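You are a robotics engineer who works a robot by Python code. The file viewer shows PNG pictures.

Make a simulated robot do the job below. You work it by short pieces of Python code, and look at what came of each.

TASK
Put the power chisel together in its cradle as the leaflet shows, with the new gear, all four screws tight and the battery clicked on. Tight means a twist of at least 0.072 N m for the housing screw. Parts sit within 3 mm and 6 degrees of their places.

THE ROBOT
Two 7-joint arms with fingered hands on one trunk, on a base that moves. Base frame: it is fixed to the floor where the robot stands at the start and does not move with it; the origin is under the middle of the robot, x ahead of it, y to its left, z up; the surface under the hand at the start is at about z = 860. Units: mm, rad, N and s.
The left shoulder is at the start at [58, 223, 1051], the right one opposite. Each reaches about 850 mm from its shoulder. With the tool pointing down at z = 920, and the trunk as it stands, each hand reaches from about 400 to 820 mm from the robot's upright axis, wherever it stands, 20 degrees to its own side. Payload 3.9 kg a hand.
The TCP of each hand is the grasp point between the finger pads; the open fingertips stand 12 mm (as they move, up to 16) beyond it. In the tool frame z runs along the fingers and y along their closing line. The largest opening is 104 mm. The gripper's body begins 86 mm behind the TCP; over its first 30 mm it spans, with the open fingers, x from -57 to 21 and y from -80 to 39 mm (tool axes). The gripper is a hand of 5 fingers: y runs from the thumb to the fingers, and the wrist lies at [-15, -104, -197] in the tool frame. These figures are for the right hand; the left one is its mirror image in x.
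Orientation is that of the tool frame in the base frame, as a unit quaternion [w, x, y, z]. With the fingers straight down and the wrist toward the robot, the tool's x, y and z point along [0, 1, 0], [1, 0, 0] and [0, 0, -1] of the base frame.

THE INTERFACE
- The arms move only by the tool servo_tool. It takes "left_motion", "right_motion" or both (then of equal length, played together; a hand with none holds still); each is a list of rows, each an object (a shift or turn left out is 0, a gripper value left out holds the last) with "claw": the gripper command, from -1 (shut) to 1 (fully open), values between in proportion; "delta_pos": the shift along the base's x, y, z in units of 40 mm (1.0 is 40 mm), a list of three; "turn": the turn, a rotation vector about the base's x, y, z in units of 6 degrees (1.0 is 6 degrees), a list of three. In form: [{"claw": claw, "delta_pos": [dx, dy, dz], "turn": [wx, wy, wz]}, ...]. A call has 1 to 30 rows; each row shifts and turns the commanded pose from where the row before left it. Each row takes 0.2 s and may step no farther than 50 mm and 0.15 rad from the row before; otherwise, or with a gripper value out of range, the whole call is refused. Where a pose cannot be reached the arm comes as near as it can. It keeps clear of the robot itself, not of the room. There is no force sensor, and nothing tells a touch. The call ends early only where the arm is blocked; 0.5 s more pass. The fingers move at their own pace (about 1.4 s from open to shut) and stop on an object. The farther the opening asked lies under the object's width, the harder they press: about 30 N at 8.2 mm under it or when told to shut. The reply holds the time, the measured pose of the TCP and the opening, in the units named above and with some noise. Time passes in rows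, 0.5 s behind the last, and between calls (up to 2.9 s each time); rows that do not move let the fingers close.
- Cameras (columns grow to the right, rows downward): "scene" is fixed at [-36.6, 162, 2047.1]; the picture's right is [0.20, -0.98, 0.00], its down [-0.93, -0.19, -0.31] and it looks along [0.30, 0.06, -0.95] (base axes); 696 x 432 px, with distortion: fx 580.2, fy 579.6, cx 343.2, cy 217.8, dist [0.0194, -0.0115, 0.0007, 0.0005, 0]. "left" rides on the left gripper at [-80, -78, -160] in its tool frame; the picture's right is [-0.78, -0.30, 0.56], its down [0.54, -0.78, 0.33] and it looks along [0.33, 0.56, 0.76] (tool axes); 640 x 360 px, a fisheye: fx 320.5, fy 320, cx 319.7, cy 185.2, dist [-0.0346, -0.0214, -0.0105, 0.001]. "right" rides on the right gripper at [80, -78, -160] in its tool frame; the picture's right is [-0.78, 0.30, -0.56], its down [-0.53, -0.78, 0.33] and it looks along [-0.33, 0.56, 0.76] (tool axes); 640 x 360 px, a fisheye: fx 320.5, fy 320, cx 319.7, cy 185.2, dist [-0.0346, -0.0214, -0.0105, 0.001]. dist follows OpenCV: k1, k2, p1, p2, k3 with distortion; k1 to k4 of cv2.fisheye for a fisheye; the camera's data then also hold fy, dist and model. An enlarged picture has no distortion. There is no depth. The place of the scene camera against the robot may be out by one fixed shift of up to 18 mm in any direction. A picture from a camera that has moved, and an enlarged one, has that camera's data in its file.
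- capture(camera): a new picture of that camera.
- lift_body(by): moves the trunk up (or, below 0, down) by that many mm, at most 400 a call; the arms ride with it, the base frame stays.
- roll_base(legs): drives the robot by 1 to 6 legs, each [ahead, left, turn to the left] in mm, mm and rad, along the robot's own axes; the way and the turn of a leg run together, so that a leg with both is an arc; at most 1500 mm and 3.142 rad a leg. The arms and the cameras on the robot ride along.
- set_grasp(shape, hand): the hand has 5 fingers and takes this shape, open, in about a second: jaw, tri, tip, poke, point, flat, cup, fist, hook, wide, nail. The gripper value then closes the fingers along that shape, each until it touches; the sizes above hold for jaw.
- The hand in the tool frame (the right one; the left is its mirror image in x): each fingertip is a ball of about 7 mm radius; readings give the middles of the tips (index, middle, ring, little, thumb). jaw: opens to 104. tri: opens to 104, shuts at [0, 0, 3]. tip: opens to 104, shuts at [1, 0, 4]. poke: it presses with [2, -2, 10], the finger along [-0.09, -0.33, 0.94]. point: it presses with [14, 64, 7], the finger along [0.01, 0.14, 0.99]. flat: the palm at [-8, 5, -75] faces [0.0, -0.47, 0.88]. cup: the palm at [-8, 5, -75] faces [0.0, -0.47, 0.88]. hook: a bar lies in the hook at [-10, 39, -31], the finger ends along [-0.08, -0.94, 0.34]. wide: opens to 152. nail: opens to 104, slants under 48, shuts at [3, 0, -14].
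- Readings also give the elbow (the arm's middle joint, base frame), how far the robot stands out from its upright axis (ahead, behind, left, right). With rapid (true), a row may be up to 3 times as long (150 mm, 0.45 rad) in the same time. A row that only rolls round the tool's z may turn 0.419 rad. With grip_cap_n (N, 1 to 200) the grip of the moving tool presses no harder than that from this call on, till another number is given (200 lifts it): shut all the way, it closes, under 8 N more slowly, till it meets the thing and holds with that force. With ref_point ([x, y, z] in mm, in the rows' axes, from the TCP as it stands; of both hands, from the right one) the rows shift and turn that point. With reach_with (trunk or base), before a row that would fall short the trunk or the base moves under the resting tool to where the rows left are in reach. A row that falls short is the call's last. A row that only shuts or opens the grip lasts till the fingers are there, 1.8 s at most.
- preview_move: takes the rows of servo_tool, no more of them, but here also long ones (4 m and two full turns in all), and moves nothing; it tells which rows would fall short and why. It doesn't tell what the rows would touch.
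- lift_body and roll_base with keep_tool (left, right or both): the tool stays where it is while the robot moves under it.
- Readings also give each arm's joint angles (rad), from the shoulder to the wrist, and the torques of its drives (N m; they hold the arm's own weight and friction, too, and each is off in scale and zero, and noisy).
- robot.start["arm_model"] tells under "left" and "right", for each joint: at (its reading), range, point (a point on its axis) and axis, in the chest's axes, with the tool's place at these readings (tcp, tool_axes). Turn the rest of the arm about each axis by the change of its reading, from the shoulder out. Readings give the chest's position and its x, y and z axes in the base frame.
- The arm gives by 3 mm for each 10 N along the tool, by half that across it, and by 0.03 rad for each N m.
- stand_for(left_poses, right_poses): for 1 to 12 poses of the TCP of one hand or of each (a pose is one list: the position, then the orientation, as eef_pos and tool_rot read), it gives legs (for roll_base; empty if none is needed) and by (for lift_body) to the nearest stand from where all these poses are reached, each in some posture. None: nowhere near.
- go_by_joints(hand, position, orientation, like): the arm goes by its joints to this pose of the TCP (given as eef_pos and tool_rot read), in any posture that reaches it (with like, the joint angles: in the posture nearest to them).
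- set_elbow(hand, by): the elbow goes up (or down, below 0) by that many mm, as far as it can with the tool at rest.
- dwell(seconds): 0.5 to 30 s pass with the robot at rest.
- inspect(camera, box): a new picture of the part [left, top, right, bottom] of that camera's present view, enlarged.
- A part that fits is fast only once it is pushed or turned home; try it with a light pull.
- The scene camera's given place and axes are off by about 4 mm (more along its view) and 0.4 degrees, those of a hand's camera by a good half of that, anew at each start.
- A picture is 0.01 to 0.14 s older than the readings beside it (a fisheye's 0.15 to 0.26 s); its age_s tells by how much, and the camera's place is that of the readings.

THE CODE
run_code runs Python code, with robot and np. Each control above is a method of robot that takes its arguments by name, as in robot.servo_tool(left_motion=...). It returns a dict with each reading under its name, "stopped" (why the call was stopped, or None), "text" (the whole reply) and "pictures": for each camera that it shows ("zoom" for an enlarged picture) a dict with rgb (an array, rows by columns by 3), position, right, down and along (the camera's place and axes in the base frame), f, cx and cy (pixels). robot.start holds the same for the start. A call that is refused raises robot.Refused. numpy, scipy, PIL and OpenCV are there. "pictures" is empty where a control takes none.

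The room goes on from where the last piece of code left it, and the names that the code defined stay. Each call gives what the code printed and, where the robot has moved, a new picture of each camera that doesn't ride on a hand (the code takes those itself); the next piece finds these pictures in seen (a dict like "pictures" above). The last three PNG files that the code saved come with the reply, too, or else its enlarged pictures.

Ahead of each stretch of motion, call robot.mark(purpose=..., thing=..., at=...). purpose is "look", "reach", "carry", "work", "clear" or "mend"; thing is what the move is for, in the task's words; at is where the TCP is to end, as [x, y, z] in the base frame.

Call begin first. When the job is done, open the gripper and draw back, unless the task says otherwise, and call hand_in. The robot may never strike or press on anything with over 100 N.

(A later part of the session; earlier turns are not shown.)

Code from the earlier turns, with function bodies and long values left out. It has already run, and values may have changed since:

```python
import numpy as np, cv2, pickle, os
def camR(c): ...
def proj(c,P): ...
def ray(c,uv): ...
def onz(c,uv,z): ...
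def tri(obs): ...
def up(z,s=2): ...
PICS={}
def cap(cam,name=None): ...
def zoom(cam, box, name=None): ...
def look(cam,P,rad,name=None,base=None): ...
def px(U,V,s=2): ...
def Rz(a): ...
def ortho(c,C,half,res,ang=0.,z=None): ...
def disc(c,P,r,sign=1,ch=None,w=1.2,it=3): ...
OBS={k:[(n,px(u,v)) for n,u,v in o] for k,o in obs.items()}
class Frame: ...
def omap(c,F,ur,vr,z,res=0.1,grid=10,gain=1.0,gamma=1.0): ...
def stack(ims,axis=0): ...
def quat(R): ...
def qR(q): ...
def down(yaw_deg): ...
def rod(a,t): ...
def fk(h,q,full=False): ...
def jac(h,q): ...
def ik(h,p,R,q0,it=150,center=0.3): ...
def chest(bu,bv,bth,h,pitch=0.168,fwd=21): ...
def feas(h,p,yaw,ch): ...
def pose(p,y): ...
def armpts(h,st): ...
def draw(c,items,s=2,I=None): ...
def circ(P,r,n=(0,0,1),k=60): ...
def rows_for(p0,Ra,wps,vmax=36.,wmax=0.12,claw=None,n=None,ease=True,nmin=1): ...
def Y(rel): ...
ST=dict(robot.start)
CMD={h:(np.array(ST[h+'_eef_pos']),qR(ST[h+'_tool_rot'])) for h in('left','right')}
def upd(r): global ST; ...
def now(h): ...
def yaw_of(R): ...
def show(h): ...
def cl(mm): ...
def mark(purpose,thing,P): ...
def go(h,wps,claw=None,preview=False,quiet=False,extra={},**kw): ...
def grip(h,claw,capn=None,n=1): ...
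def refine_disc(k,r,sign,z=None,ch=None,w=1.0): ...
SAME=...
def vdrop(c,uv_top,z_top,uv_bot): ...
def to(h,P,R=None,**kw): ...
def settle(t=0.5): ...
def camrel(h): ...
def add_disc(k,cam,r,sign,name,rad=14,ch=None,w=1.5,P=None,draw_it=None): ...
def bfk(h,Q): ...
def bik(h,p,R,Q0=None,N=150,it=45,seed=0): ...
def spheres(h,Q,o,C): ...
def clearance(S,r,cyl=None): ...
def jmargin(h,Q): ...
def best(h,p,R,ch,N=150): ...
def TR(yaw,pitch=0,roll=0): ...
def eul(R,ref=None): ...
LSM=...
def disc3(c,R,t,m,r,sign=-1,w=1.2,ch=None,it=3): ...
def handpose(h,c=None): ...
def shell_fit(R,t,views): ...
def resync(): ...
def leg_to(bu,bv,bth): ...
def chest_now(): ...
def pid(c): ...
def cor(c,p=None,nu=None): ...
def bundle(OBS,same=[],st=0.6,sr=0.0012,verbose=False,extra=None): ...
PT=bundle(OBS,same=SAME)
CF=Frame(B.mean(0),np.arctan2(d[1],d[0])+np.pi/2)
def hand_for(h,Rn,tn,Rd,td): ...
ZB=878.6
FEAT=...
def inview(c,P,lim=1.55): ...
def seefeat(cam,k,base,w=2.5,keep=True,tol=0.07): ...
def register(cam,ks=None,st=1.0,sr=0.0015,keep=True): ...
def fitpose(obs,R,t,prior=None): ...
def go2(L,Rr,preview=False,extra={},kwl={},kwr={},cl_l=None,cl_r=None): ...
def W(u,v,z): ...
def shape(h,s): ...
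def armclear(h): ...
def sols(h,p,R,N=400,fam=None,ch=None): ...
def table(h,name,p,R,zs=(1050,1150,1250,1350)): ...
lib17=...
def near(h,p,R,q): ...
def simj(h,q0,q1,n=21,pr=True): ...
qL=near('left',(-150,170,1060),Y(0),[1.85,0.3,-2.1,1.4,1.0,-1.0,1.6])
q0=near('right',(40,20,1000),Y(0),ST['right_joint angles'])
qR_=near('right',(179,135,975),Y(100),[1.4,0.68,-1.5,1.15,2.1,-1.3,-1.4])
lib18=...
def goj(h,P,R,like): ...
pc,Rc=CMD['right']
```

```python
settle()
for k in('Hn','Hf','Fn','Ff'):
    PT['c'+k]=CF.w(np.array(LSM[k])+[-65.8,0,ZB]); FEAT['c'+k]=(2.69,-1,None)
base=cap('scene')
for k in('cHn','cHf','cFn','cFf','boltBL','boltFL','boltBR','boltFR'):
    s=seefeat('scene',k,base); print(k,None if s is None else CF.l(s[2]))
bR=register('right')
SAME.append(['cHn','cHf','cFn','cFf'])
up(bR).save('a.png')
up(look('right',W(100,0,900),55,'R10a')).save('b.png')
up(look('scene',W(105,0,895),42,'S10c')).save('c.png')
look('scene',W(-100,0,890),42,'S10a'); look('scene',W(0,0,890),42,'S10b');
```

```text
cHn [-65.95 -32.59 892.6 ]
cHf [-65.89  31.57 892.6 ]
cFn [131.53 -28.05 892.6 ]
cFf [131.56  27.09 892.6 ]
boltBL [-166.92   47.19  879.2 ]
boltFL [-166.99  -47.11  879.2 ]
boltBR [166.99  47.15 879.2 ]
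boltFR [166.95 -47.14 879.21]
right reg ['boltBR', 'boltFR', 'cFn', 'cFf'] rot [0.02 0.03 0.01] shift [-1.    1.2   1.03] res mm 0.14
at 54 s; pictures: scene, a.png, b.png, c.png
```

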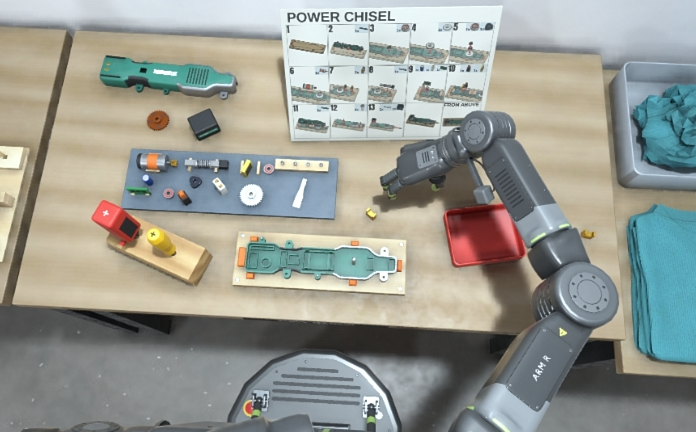

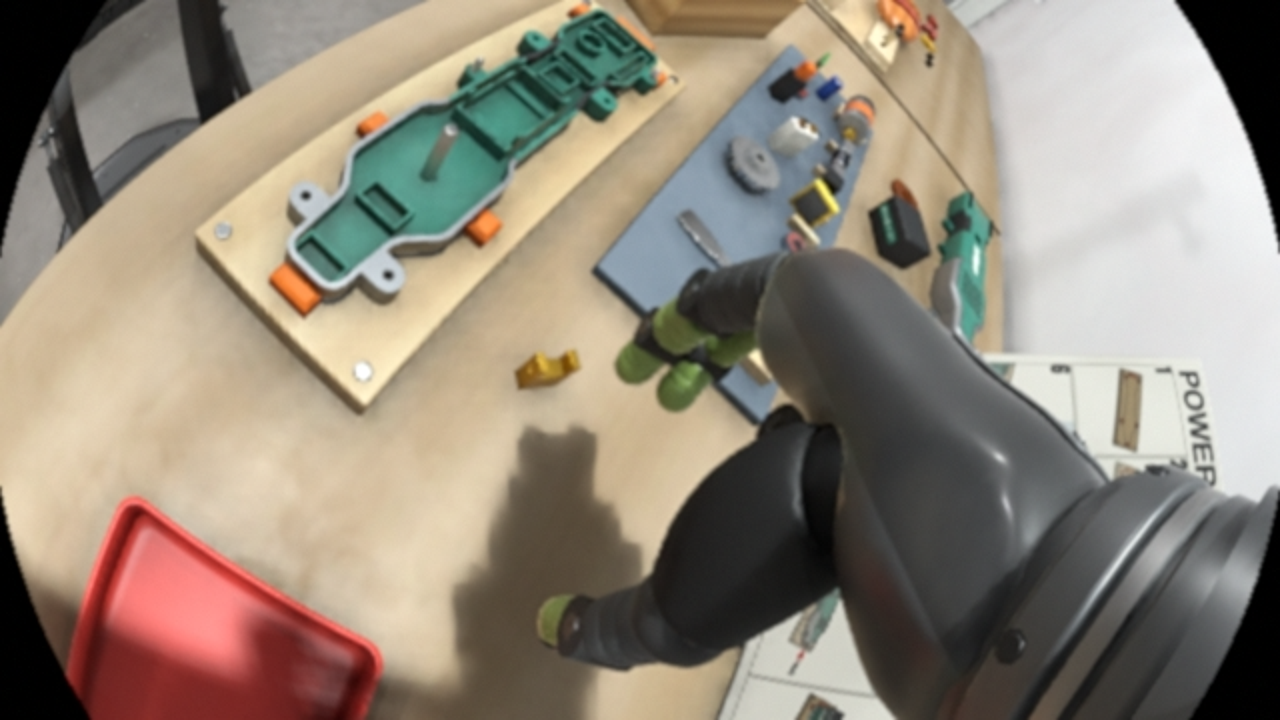

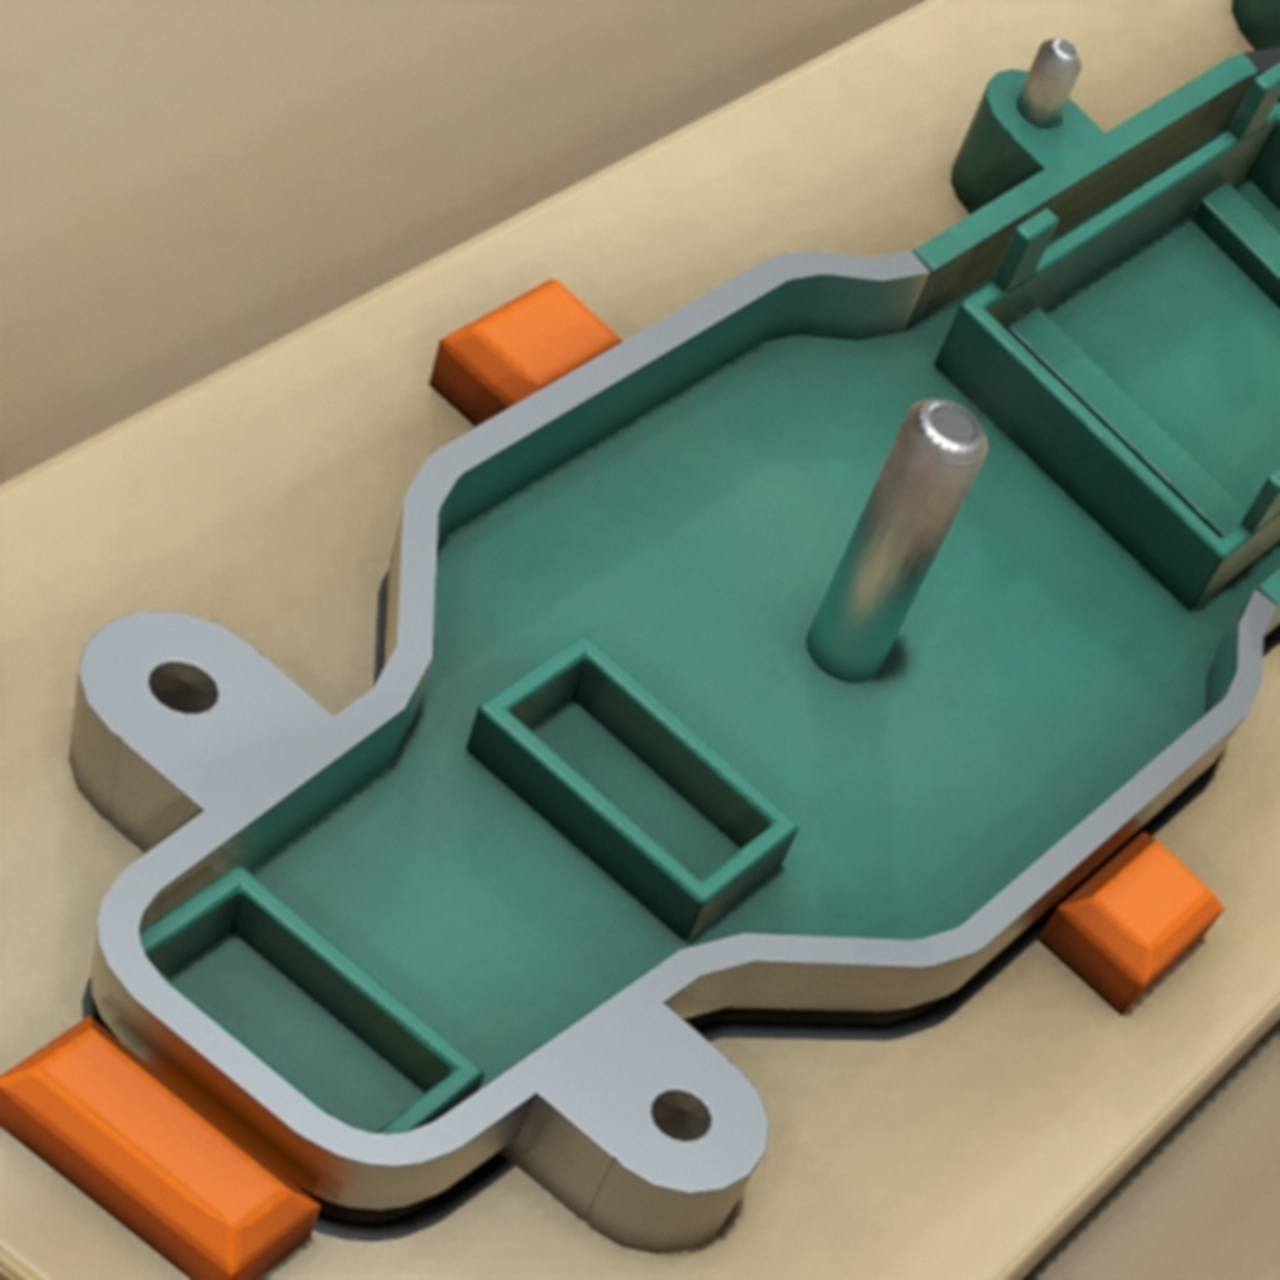

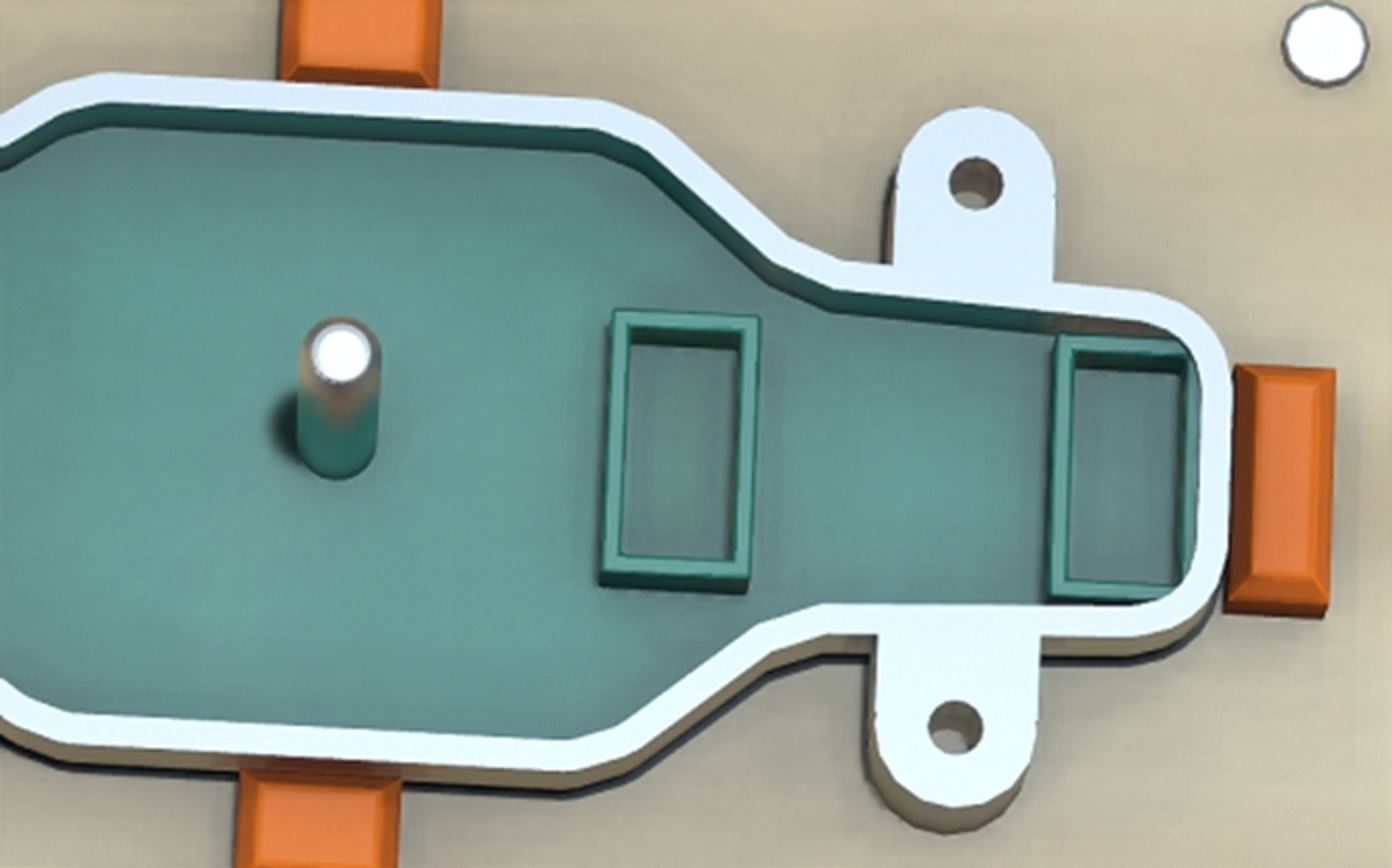

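```python
for k in ['boltBL','boltFL','boltBR','boltFR']:
    sc=[o for o in OBS[k] if PICS[o[0]]['cam']=='scene']; OBS[k]=[o for o in OBS[k] if PICS[o[0]]['cam']!='scene']+sc[-1:]
OBS['pin']=[('R10a',px(949,426)),('S10c',px(341,351))]
PT.update(bundle(OBS,same=[s for s in SAME if s[0]!='cHn']+[['cFn','cFf']],st=1.0,sr=0.001))
for k in ['cFn','cFf','pin','boltBL','boltFL','boltBR','boltFR']: print(k,CF.l(PT[k]))
zr=PT['cFn'][2]
for k in('cHn','cHf'):
    n,uv=OBS[k][0]; PT[k]=onz(cor(PICS[n]),uv,zr); print(k,CF.l(PT[k]))
def shellframe():
    m=(PT['cHn']+PT['cHf'])/2; f=(PT['cFn']+PT['cFf'])/2; d=f-m; print('len',np.linalg.norm(d))
    return Frame(m,np.arctan2(d[1],d[0])+np.pi/2)
HF=shellframe(); print(CF.l(HF.o),np.degrees(HF.ang-CF.ang))
def T2(a,uva,b,uvb,F=None):
    P,e=tri([(cor(PICS[a]),px(*uva)),(cor(PICS[b]),px(*uvb))]); q=(F or HF).l(P); print(q,e.round(2)); return q
for a,b in [((585,640),(599,571)),((482,709),(749,579)),((700,903),(761,316)),((797,828),(614,309)),((241,870),(1047,597)),((481,1075),(1058,334)),((949,426),(341,351))]: T2('R10a',a,'S10c',b)
up(PICS['S10a']).save('a.png'); up(PICS['S10b']).save('b.png'); up(look('right',W(-60,0,895),70,'R10b')).save('c.png')
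```

```text
scene [-0.29 -0.14  0.26] [-7.52 -1.54 -3.8 ] sd [0.09 0.08 0.08] [1.77 1.88 1.81]
left [ 0.09  0.09 -0.03] [ 1.29  1.28 -1.78] sd [0.09 0.08 0.08] [1.13 1.05 1.32]
right [ 0.1  -0.11  0.09] [2.42 0.51 2.04] sd [0.08 0.07 0.08] [0.91 0.71 1.11]
left [-453. -119. 1541.] [0.   0.   0.02] [-0.03  0.07 -0.26]
left [-148.   65. 1350.] [-0.   -0.02 -0.02] [ 0.18 -0.96  0.09]
right [ -67.  -77. 1170.] [-0.03  0.   -0.03] [ 0.17  0.86 -0.85]
right [ -56.  -75. 1068.] [-0.03  0.01 -0.01] [-0.83 -1.47  0.15]
right [ -53.  -74. 1056.] [ 0.03 -0.01  0.01] [0.19 0.64 0.29]
right [ 271.   69. 1135.] [ 0.02  0.01 -0.  ] [-0.44  0.95  0.3 ]
right [ 165.  112. 1248.] [0.02 0.01 0.06] [ 0.64 -0.13  0.43]
right [ 399.  431. 1110.] [ 0.01 -0.01 -0.03] [ 0.05 -0.34 -0.18]
right [ 405.  432. 1037.] [ 0. -0.  0.] [0.11 0.39 0.  ]
cost 52.89102651068328 150
cFn [132.04 -27.56 892.  ]
cFf [132.09  27.6  892.  ]
pin [ 69.95   0.12 919.86]
boltBL [-166.13   47.7   879.24]
boltFL [-166.25  -46.54  879.23]
boltBR [167.52  47.44 879.23]
boltFR [167.34 -46.82 879.25]
cHn [-65.36 -31.96 892.  ]
cHf [-65.27  32.19 892.  ]
len 197.3803298909845
[-65.32   0.11   0.  ] -0.025960681088969664
[161.84 -13.16 888.81] [0.03 0.03]
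[176.53 -13.11 889.39] [0.22 0.22]
[176.75  13.28 889.84] [0.04 0.04]
[162.12  13.27 889.6 ] [0.01 0.01]
[206.05 -13.26 888.96] [0.1 0.1]
[206.31  13.2  889.4 ] [0.06 0.06]
[135.27   0.07 919.84] [0.11 0.11]
at 54 s; pictures: a.png, b.png, c.png
```

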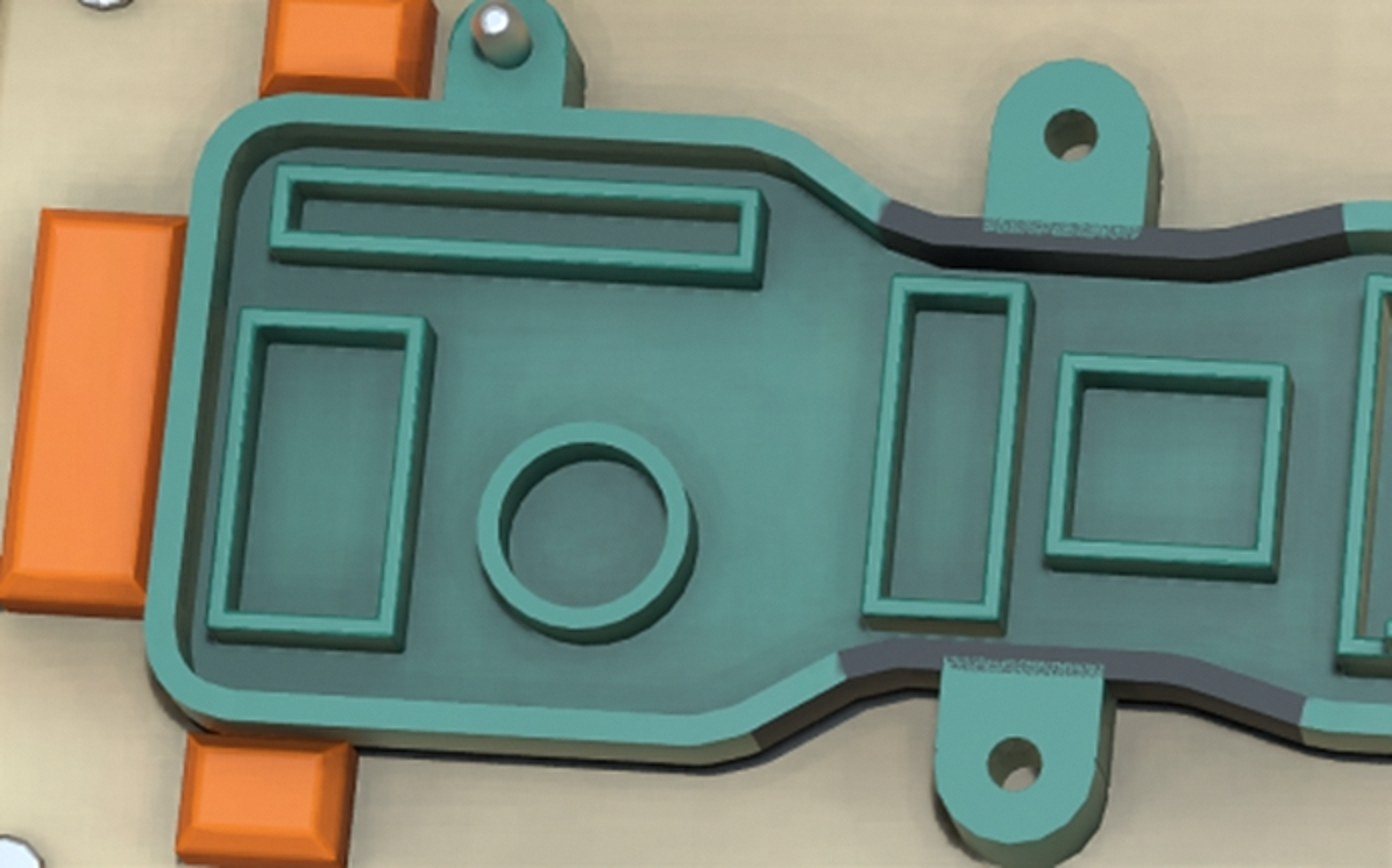

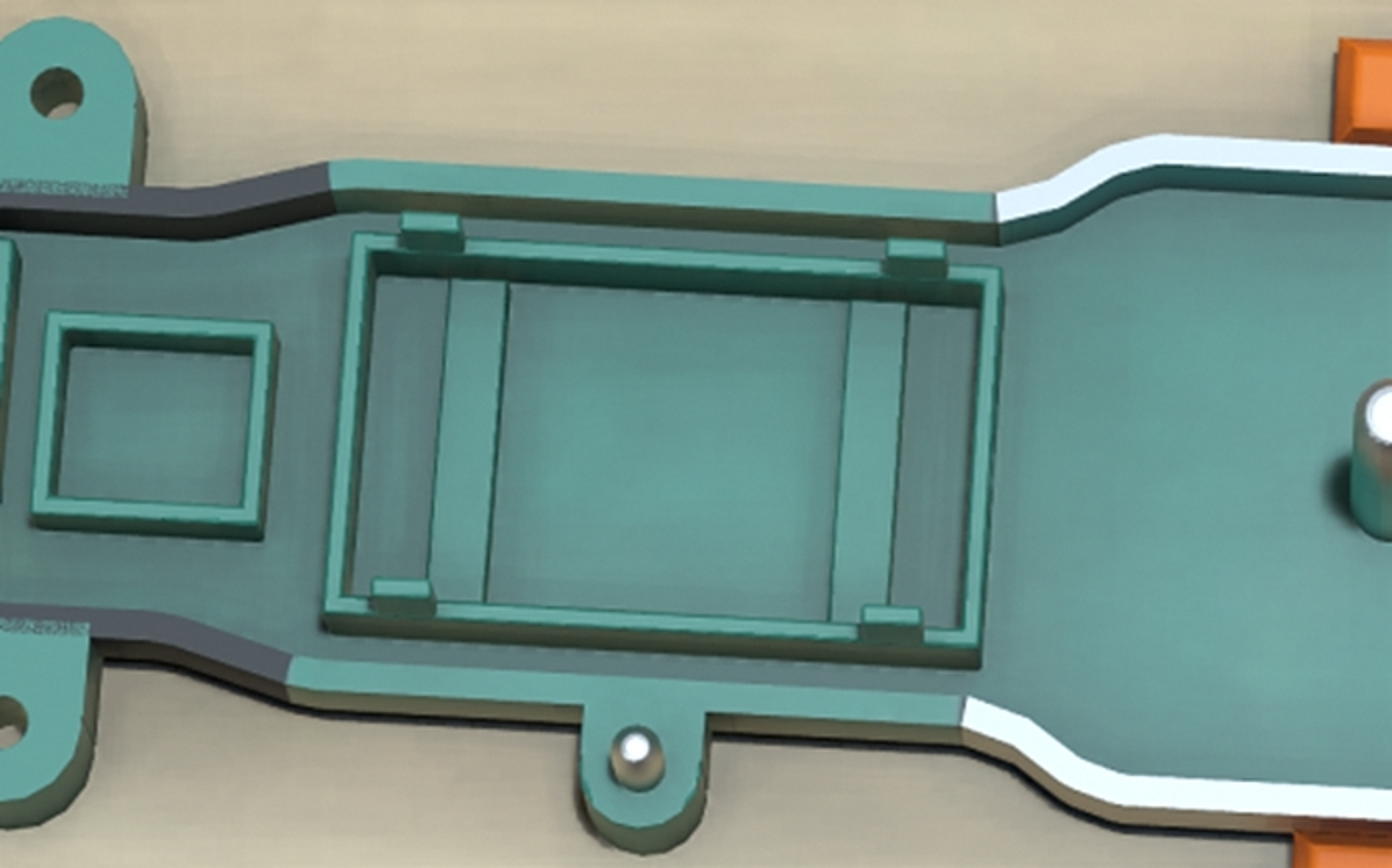

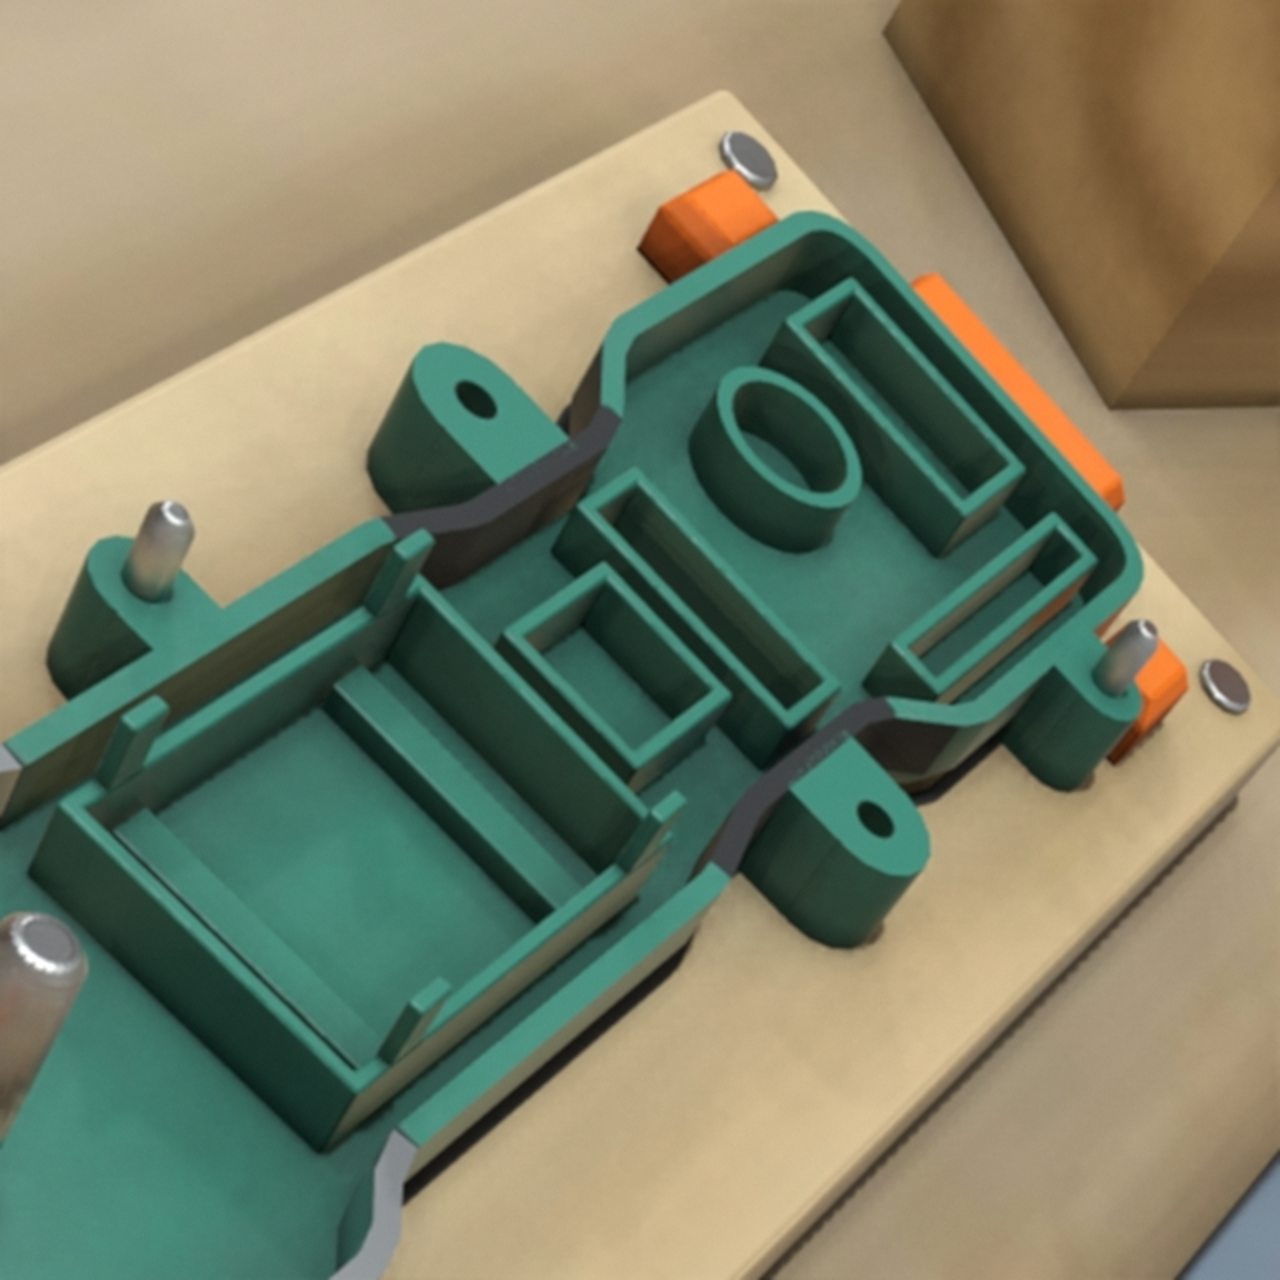

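```python
c=cor(PICS['R10b'])
for k,uv in [('cHn',(476,398)),('cHf',(876,818))]:
    Q,r_,res=disc(c,onz(c,px(*uv),892),2.69,-1); print(k,CF.l(Q),r_,res); OBS[k].append(('R10b',proj(c,Q)))
OBS['cPn']=[('R10b',px(173,511)),('S10b',px(635,747)),('R10a',px(1063,48))]; OBS['cPf']=[('R10b',px(1146,628)),('S10a',px(495,19))]
OBS['pin'].append(('R10b',px(44,938)))
PT.update(bundle(OBS,same=SAME+[['cPn','cPf']],st=1.0,sr=0.001))
B=np.array([PT[k] for k in['boltBL','boltFL','boltBR','boltFR']]); d=(B[2]+B[3]-B[0]-B[1])
CF=Frame(B.mean(0),np.arctan2(d[1],d[0])+np.pi/2); HF=shellframe(); print(CF.o,np.degrees(CF.ang),CF.l(HF.o),np.degrees(HF.ang-CF.ang))
for k in['cHn','cHf','cFn','cFf','pin','cPn','cPf']: print(k,HF.l(PT[k]))
POCK={}
for nm,s,pairs in [('term','S10a',[((853,279),(209,628)),((786,320),(396,637)),((962,517),(427,317)),((1025,468),(242,309))]),
 ('pcb','S10a',[((1056,512),(271,248)),((890,646),(754,272)),((936,698),(760,188)),((1096,556),(279,166))]),
 ('yel','S10a',[((637,468),(864,613)),((578,505),(999,619)),((786,732),(1027,281)),((840,690),(893,276))]),
 ('sw','S10a',[((604,563),(1045,555)),((501,634),(1273,565)),((636,769),(1287,365)),((732,693),(1062,352))]),
 ('mot','S10b',[((422,578),(324,613)),((62,804),(980,645)),((355,1092),(1002,268))]),
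 ('tabs','S10b',[((145,712),(891,612)),((431,993),(917,246)),((414,545),(402,586)),((668,803),(430,220))]),
 ('ring','S10a',[((789,437),(584,525))])]:
    print(nm); q=np.array([T2('R10b',a,s,b) for a,b in pairs]); POCK[nm]=q; print('  mean',q.mean(0),'size',np.ptp(q,axis=0))
print('floor',vdrop(cor(PICS['R10a']),px(700,903),889.4,px(691,936))[1],vdrop(cor(PICS['R10b']),px(62,804),POCK['mot'][1,2],px(31,872))[1],vdrop(cor(PICS['R10b']),px(962,517),POCK['term'][2,2],px(941,555))[1])
```

```text
cHn [-65.28 -31.62 892.  ] 2.587019837536225 0.06814602434644623
cHf [-65.31  32.46 892.  ] 2.557536063872114 0.0625655356457937
scene [-0.25 -0.17  0.28] [-7.   -0.69 -3.78] sd [0.08 0.07 0.08] [1.66 1.75 1.81]
left [ 0.12  0.06 -0.02] [ 1.38  1.32 -1.98] sd [0.09 0.08 0.08] [1.13 1.04 1.31]
right [ 0.13 -0.11  0.12] [2.47 0.63 2.06] sd [0.07 0.05 0.07] [0.9 0.7 1.1]
left [-453. -119. 1541.] [0.01 0.   0.02] [-0.01  0.   -0.24]
left [-148.   65. 1350.] [-0.   -0.01 -0.03] [ 0.2  -0.95  0.08]
right [ -67.  -77. 1170.] [-0.03 -0.   -0.04] [ 0.14  0.86 -0.84]
right [ -56.  -75. 1068.] [-0.03  0.01 -0.01] [-0.86 -1.42  0.16]
right [ -53.  -74. 1056.] [ 0.03 -0.01  0.01] [0.19 0.67 0.31]
right [ 271.   69. 1135.] [0.   0.02 0.02] [-0.45  1.03  0.19]
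right [ 165.  112. 1248.] [0.02 0.01 0.05] [ 0.67 -0.23  0.45]
right [ 399.  431. 1110.] [ 0.01 -0.01 -0.03] [ 0.03 -0.35 -0.13]
right [ 405.  432. 1037.] [ 0. -0.  0.] [0.13 0.4  0.  ]
cost 58.22706626187829 162
len 197.37886684474455
[222.48 275.44   0.  ] 8.13408501527582 [-65.93  -0.36   0.  ] 0.00850339089447925
cHn [ -0.02 -32.07 892.01]
cHf [  0.02  32.07 892.02]
cFn [197.37 -27.58 892.02]
cFf [197.38  27.58 892.02]
pin [135.32  -0.1  920.11]
cPn [ 63.13 -33.18 901.92]
cPf [-56.99  38.05 901.92]
term
[-81.17 -22.14 889.82] [0.38 0.38]
[-62.53 -22.15 889.95] [0.25 0.25]
[-62.74  10.29 889.5 ] [0.06 0.06]
[-81.25  10.16 889.98] [0.17 0.17]
  mean [-71.92  -5.96 889.81] size [18.73 32.43  0.47]
pcb
[-79.11  16.84 890.14] [0.48 0.48]
[-30.71  17.02 889.42] [0.21 0.21]
[-30.87  25.52 889.15] [0.03 0.03]
[-79.03  24.88 890.37] [0.09 0.09]
  mean [-54.93  21.06 889.77] size [48.4   8.68  1.22]
yel
[-16.56 -17.05 889.97] [0.32 0.32]
[ -3.1  -17.06 889.94] [0.14 0.14]
[ -3.34  17.44 889.08] [0.09 0.09]
[-16.81  17.39 889.25] [0.16 0.16]
  mean [ -9.95   0.18 889.56] size [13.72 34.5   0.9 ]
sw
[  0.83 -10.22 889.75] [0.22 0.22]
[ 23.53 -10.08 889.57] [0.04 0.04]
[ 23.27  10.32 889.77] [0.1 0.1]
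[  0.85  10.26 890.26] [0.1 0.1]
  mean [ 12.12   0.07 889.84] size [22.7  20.54  0.69]
mot
[ 30.7  -18.97 892.49] [0.52 0.52]
[ 95.62 -18.94 893.1 ] [0.21 0.21]
[ 95.49  19.25 892.8 ] [0.04 0.04]
  mean [ 73.93  -6.22 892.79] size [64.92 38.22  0.61]
tabs
[ 87.17 -18.36 902.01] [0.08 0.08]
[ 87.32  18.57 902.29] [0. 0.]
[ 39.16 -18.33 901.83] [0.05 0.05]
[ 39.15  18.45 902.27] [0.05 0.05]
  mean [ 63.2    0.08 902.1 ] size [48.16 36.93  0.45]
ring
[-44.99  -9.99 890.  ] [0.06 0.06]
  mean [-44.99  -9.99 890.  ] size [0. 0. 0.]
floor 883.4356743091787 882.9827286455893 883.3112109239496
at 54 s; pictures: none, as the robot has not moved
```

```python
a=up(look('right',PT['gear']-[0,0,8],30,'R10g'),1); b=up(look('right',PT['cam']-[0,0,4],20,'R10cam'),1)
stack([a,b],1).save('a.png')
a=up(look('right',PT['brgB']-[0,0,4],20,'R10bb'),1); b=up(look('right',W(101,110,875),20,'R10g1'),1)
stack([a,b],1).save('b.png')
ims=[]
for k,h in(('brgA',(10,8)),('brgB',(10,8))):
    for n in('R7_'+k,):
        c=cor(PICS[n]); P=PT[k]; print(k,CF.l(P))
        ims.append(draw(c,[(circ(P,11),'red'),(circ(P-[0,0,8],11),'yellow'),(circ(P-[0,0,10],11),'cyan')],s=1))
stack(ims,1).save('c.png')
for k in('gear','cam','matTR','matBR','term1','scr1','blkTL','g1a','g1b','bit1'): print(k,CF.l(PT[k]))
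```

```text
brgA [-336.67  132.66  877.61]
brgB [-126.66  201.2   877.6 ]
gear [-156.85  137.18  888.24]
cam [-283.4   162.84  879.16]
matTR [ 22.66 238.17 867.65]
matBR [ 23.21  98.95 867.64]
term1 [-229.23  155.48  907.95]
scr1 [-97.32 212.51 889.42]
blkTL [-112.76  224.11  881.5 ]
g1a [ 93.73 116.72 886.66]
g1b [107.08 105.39 886.66]
bit1 [-68.38 120.06 871.95]
at 54 s; pictures: a.png, b.png, c.png
```

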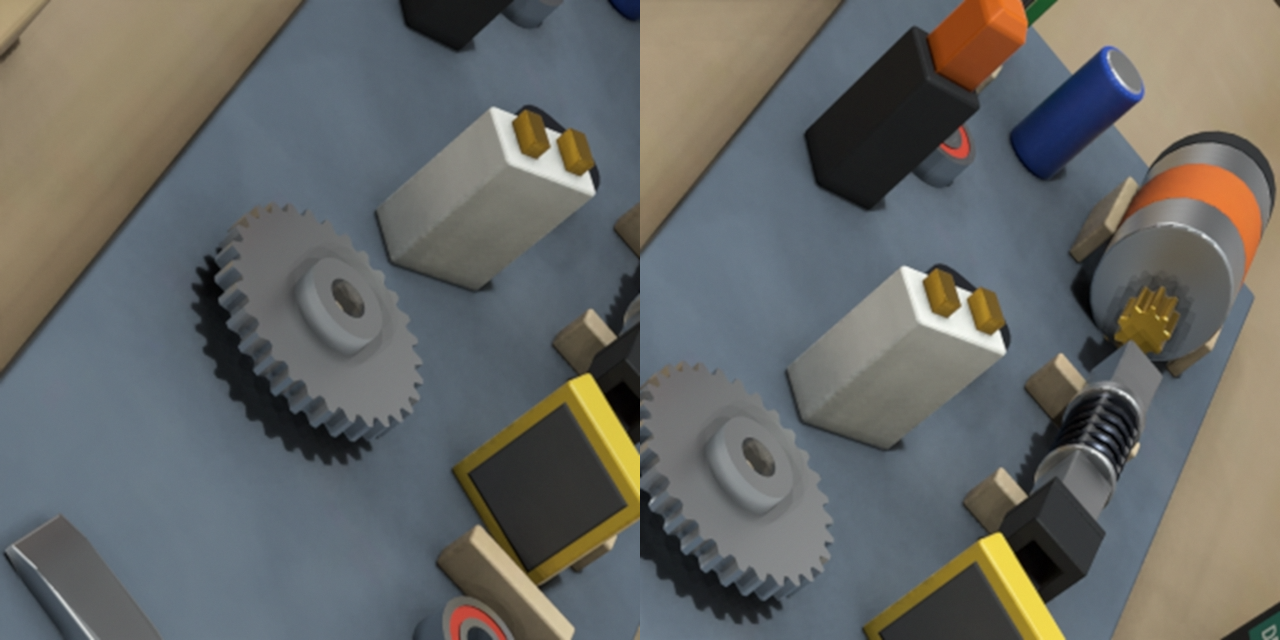

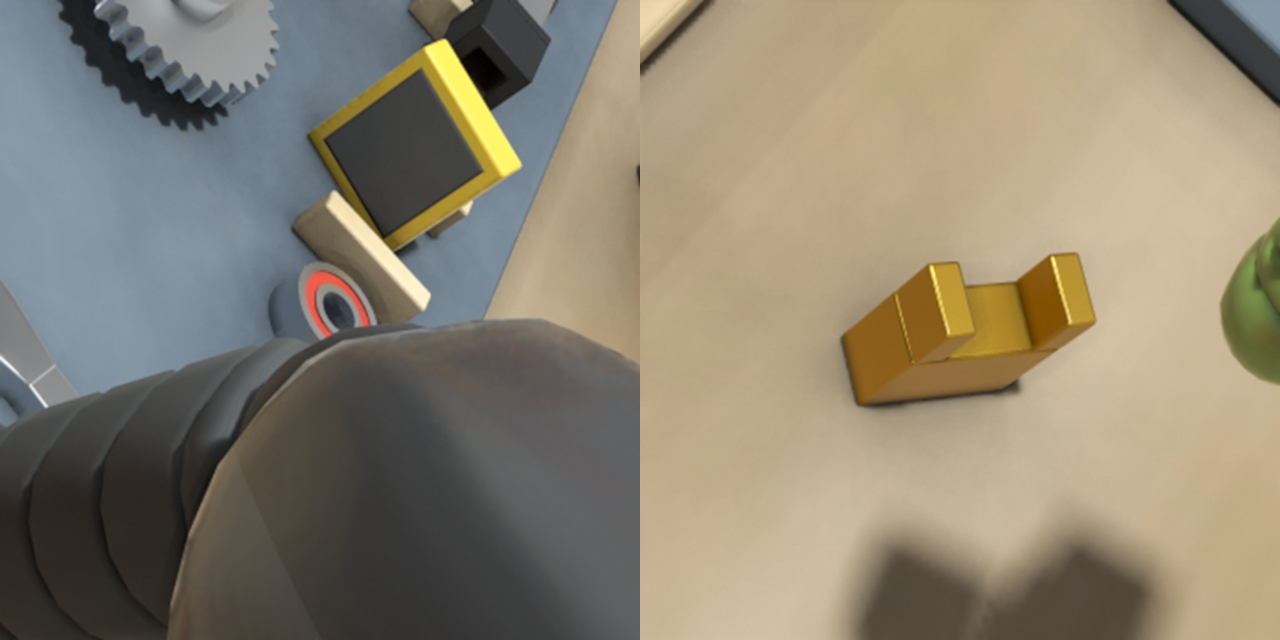

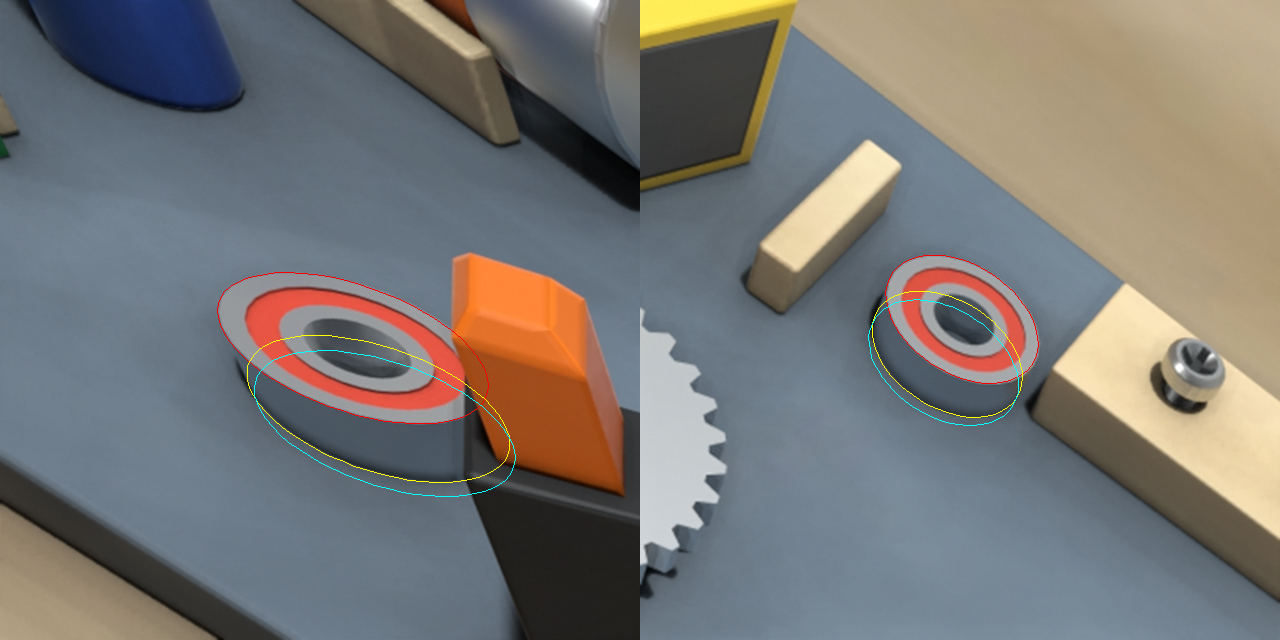

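```python
print('term foot'); T2('R7t',(499,983),'Sa',(1118,550),CF); T2('R7t',(360,967),'Sa',(1068,587),CF)
print('term top'); T2('R7t',(504,768),'Sa',(1089,492),CF); T2('R7t',(351,749),'Sa',(1037,533),CF); T2('R7t',(303,532),'Sa',(952,436),CF); T2('R7t',(456,561),'Sa',(1005,395),CF)
print('switch foot'); T2('R7u',(868,1213),'Sm1',(989,790),CF); T2('R7u',(797,1197),'Sm1',(908,841),CF)
print('yellow foot'); T2('R7t',(970,1043),'Sb',(253,367),CF); T2('R7t',(1151,995),'Sb',(321,243),CF)
print('yellow top'); T2('R7t',(956,808),'Sb',(188,294),CF); T2('R7t',(1002,868),'Sb',(228,309),CF); T2('R7t',(1202,822),'Sb',(297,177),CF); T2('R7t',(1160,768),'Sb',(258,160),CF)
print('pcb'); T2('R7u',(262,686),'Sm1',(108,611),CF); T2('R7u',(489,846),'Sm1',(381,623),CF); T2('R7u',(502,842),'Sm1',(385,603),CF); T2('R7u',(555,967),'Sm1',(447,691),CF)
print('cap top'); T2('R7u',(574,813),'Sm1',(368,462),CF)
print('strip'); T2('R7t',(1186,1153),'Sb',(398,343),CF); T2('R7t',(1196,1108),'Sb',(393,327),CF)
print('block foot'); print(vdrop(cor(PICS['R7s']),px(1172,1236),881.5,px(1133,1280))[1])
print('mat corner'); T2('R7u',(102,799),'L0f',(342,641),CF)
```

```text
term foot
[-210.66  145.62  869.66] [0.15 0.15]
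[-220.54  137.28  868.33] [0.21 0.21]
term top
[-210.21  145.59  903.03] [0.1 0.1]
[-220.04  136.72  901.57] [0.29 0.29]
[-238.99  156.1   902.87] [0.05 0.05]
[-229.2   165.29  903.5 ] [0.16 0.16]
switch foot
[-284.63  117.38  871.67] [0.11 0.11]
[-296.51  107.94  871.69] [0.04 0.04]
yellow foot
[-173.7   181.32  869.79] [0.32 0.32]
[-163.35  207.79  869.97] [0.16 0.16]
yellow top
[-181.32  182.91  901.97] [0.02 0.02]
[-173.77  180.77  900.7 ] [0.11 0.11]
[-163.39  208.34  901.12] [0. 0.]
[-171.15  211.43  901.13] [0.05 0.05]
pcb
[-419.61  129.77  900.69] [0.14 0.14]
[-376.41  130.14  900.  ] [0.18 0.18]
[-376.06  133.22  900.73] [0.23 0.23]
[-374.98  129.43  871.  ] [0. 0.]
cap top
[-383.28  157.81  898.77] [0. 0.]
strip
[-146.21  187.45  870.66] [0.03 0.03]
[-146.29  187.16  879.56] [0.37 0.37]
block foot
874.450269427786
mat corner
[-436.71   97.18  868.41] [0.08 0.08]
at 54 s; pictures: none, as the robot has not moved
```

```python
mark('reach','bearing',PT['brgB'])
qL=near('left',(-135,190,1060),Y(0),[1.85,0.3,-2.1,1.4,1.0,-1.0,1.6]); print(qL); simj('left',np.array(ST['left_joint angles']),qL,n=11)
try: goj('left',W(-135,190,1060),Y(0),qL)
except robot.Refused as e: print(e)
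print(armclear('left'))
```

```text
[ 1.93  0.47 -2.09  1.6   1.24 -0.95  1.29]
[-531.  -44. 1381.] elbow [-543. -383. 1385.] low 1241 clr 343
[-566.   -6. 1243.] elbow [-569. -372. 1288.] low 1212 clr 252
[-480.   76. 1129.] elbow [-561. -303. 1219.] low 1123 clr 117
[-324.  146. 1076.] elbow [-521. -207. 1207.] low 1068 clr 63
[-185.  173. 1059.] elbow [-457. -126. 1258.] low 1060 clr 132
[-135.  190. 1060.] elbow [-378.  -91. 1352.] low 1075 clr 143
left t 58.9 uvz [-135.63  190.12 1060.9 ] yaw -0.18 err [-0.63  0.12  0.9 ] [-0.25 -0.06 -0.18] open 104.2 tip stopped None
   q [ 1.88  0.51 -2.    1.61  1.2  -1.01  1.27] tau [16.88  0.23  5.67 -1.64 -0.61 -0.04  0.03] elbow [-390.  -89. 1336.]
   tips [[-1.1, 58.4, 2.0], [9.2, -4.4, -46.8], [26.0, -6.9, -54.8], [35.6, -7.9, -61.9], [0.1, -60.8, 2.3]]
143.92415443259452
at 59 s; pictures: scene
```

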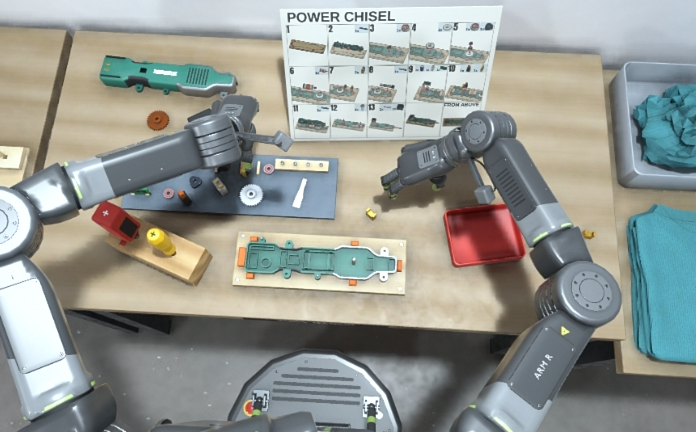

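```python
settle(); register('left')
P=PT['brgB']
go('left',[(np.r_[P[:2],980],Y(0)),(np.r_[P[:2],912],Y(0))],claw=(cl(34),0,0.7),quiet=True); settle(); show('left'); print(armclear('left'))
bL=register('left'); up(bL).save('a.png')
p,R=handpose('left',cor(bL,p=np.zeros(6))); print('hand',CF.l(p),'cmd',CF.l(CMD['left'][0]))
tips=[p+R@np.array(t) for t in ST['left_fingertips']]
def tipdraw(c,tips,s=2): return draw(c,[(circ(q,7,q-c['position']),'red') for q in tips],s=s)
tipdraw(cor(look('left',p,36,'L12')),tips).save('b.png')
bR=register('right')
tipdraw(cor(look('right',p+[0,0,10],50,'R12')),tips).save('c.png')
```

```text
left reg ['brgA', 'brgB', 'gear', 'cHf'] rot [-0.   -0.01 -0.07] shift [-0.68 -0.03 -0.71] res mm 0.05
left t 61.6 uvz [-125.43  200.68  912.3 ] yaw -0.18 err [ 1.23 -0.52  0.3 ] [-0.16  0.01 -0.18] open 30.9 tip stopped None
   q [ 1.61  0.4  -2.1   1.44  0.92 -0.83  1.46] tau [17.78  0.62  5.06 -1.12 -0.52 -0.13 -0.04] elbow [-354.  -64. 1254.]
   tips [[-1.0, 24.4, 3.8], [9.5, -4.2, -47.1], [24.7, -6.9, -54.9], [35.8, -8.2, -61.6], [0.4, -24.7, 3.6]]
66.31341180351053
left reg ['brgB', 'gear'] rot [-0.03 -0.01 -0.01] shift [-0.09 -0.54 -1.15] res mm 0.02
hand [-124.39  200.33  911.52] cmd [-126.66  201.2   912.  ]
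right reg ['boltBR', 'boltFR', 'cHn', 'cHf', 'cFn', 'cFf'] rot [-0.08 -0.03 -0.1 ] shift [-0.86 -0.66  0.38] res mm 0.03
at 62 s; pictures: scene, a.png, b.png, c.png
```

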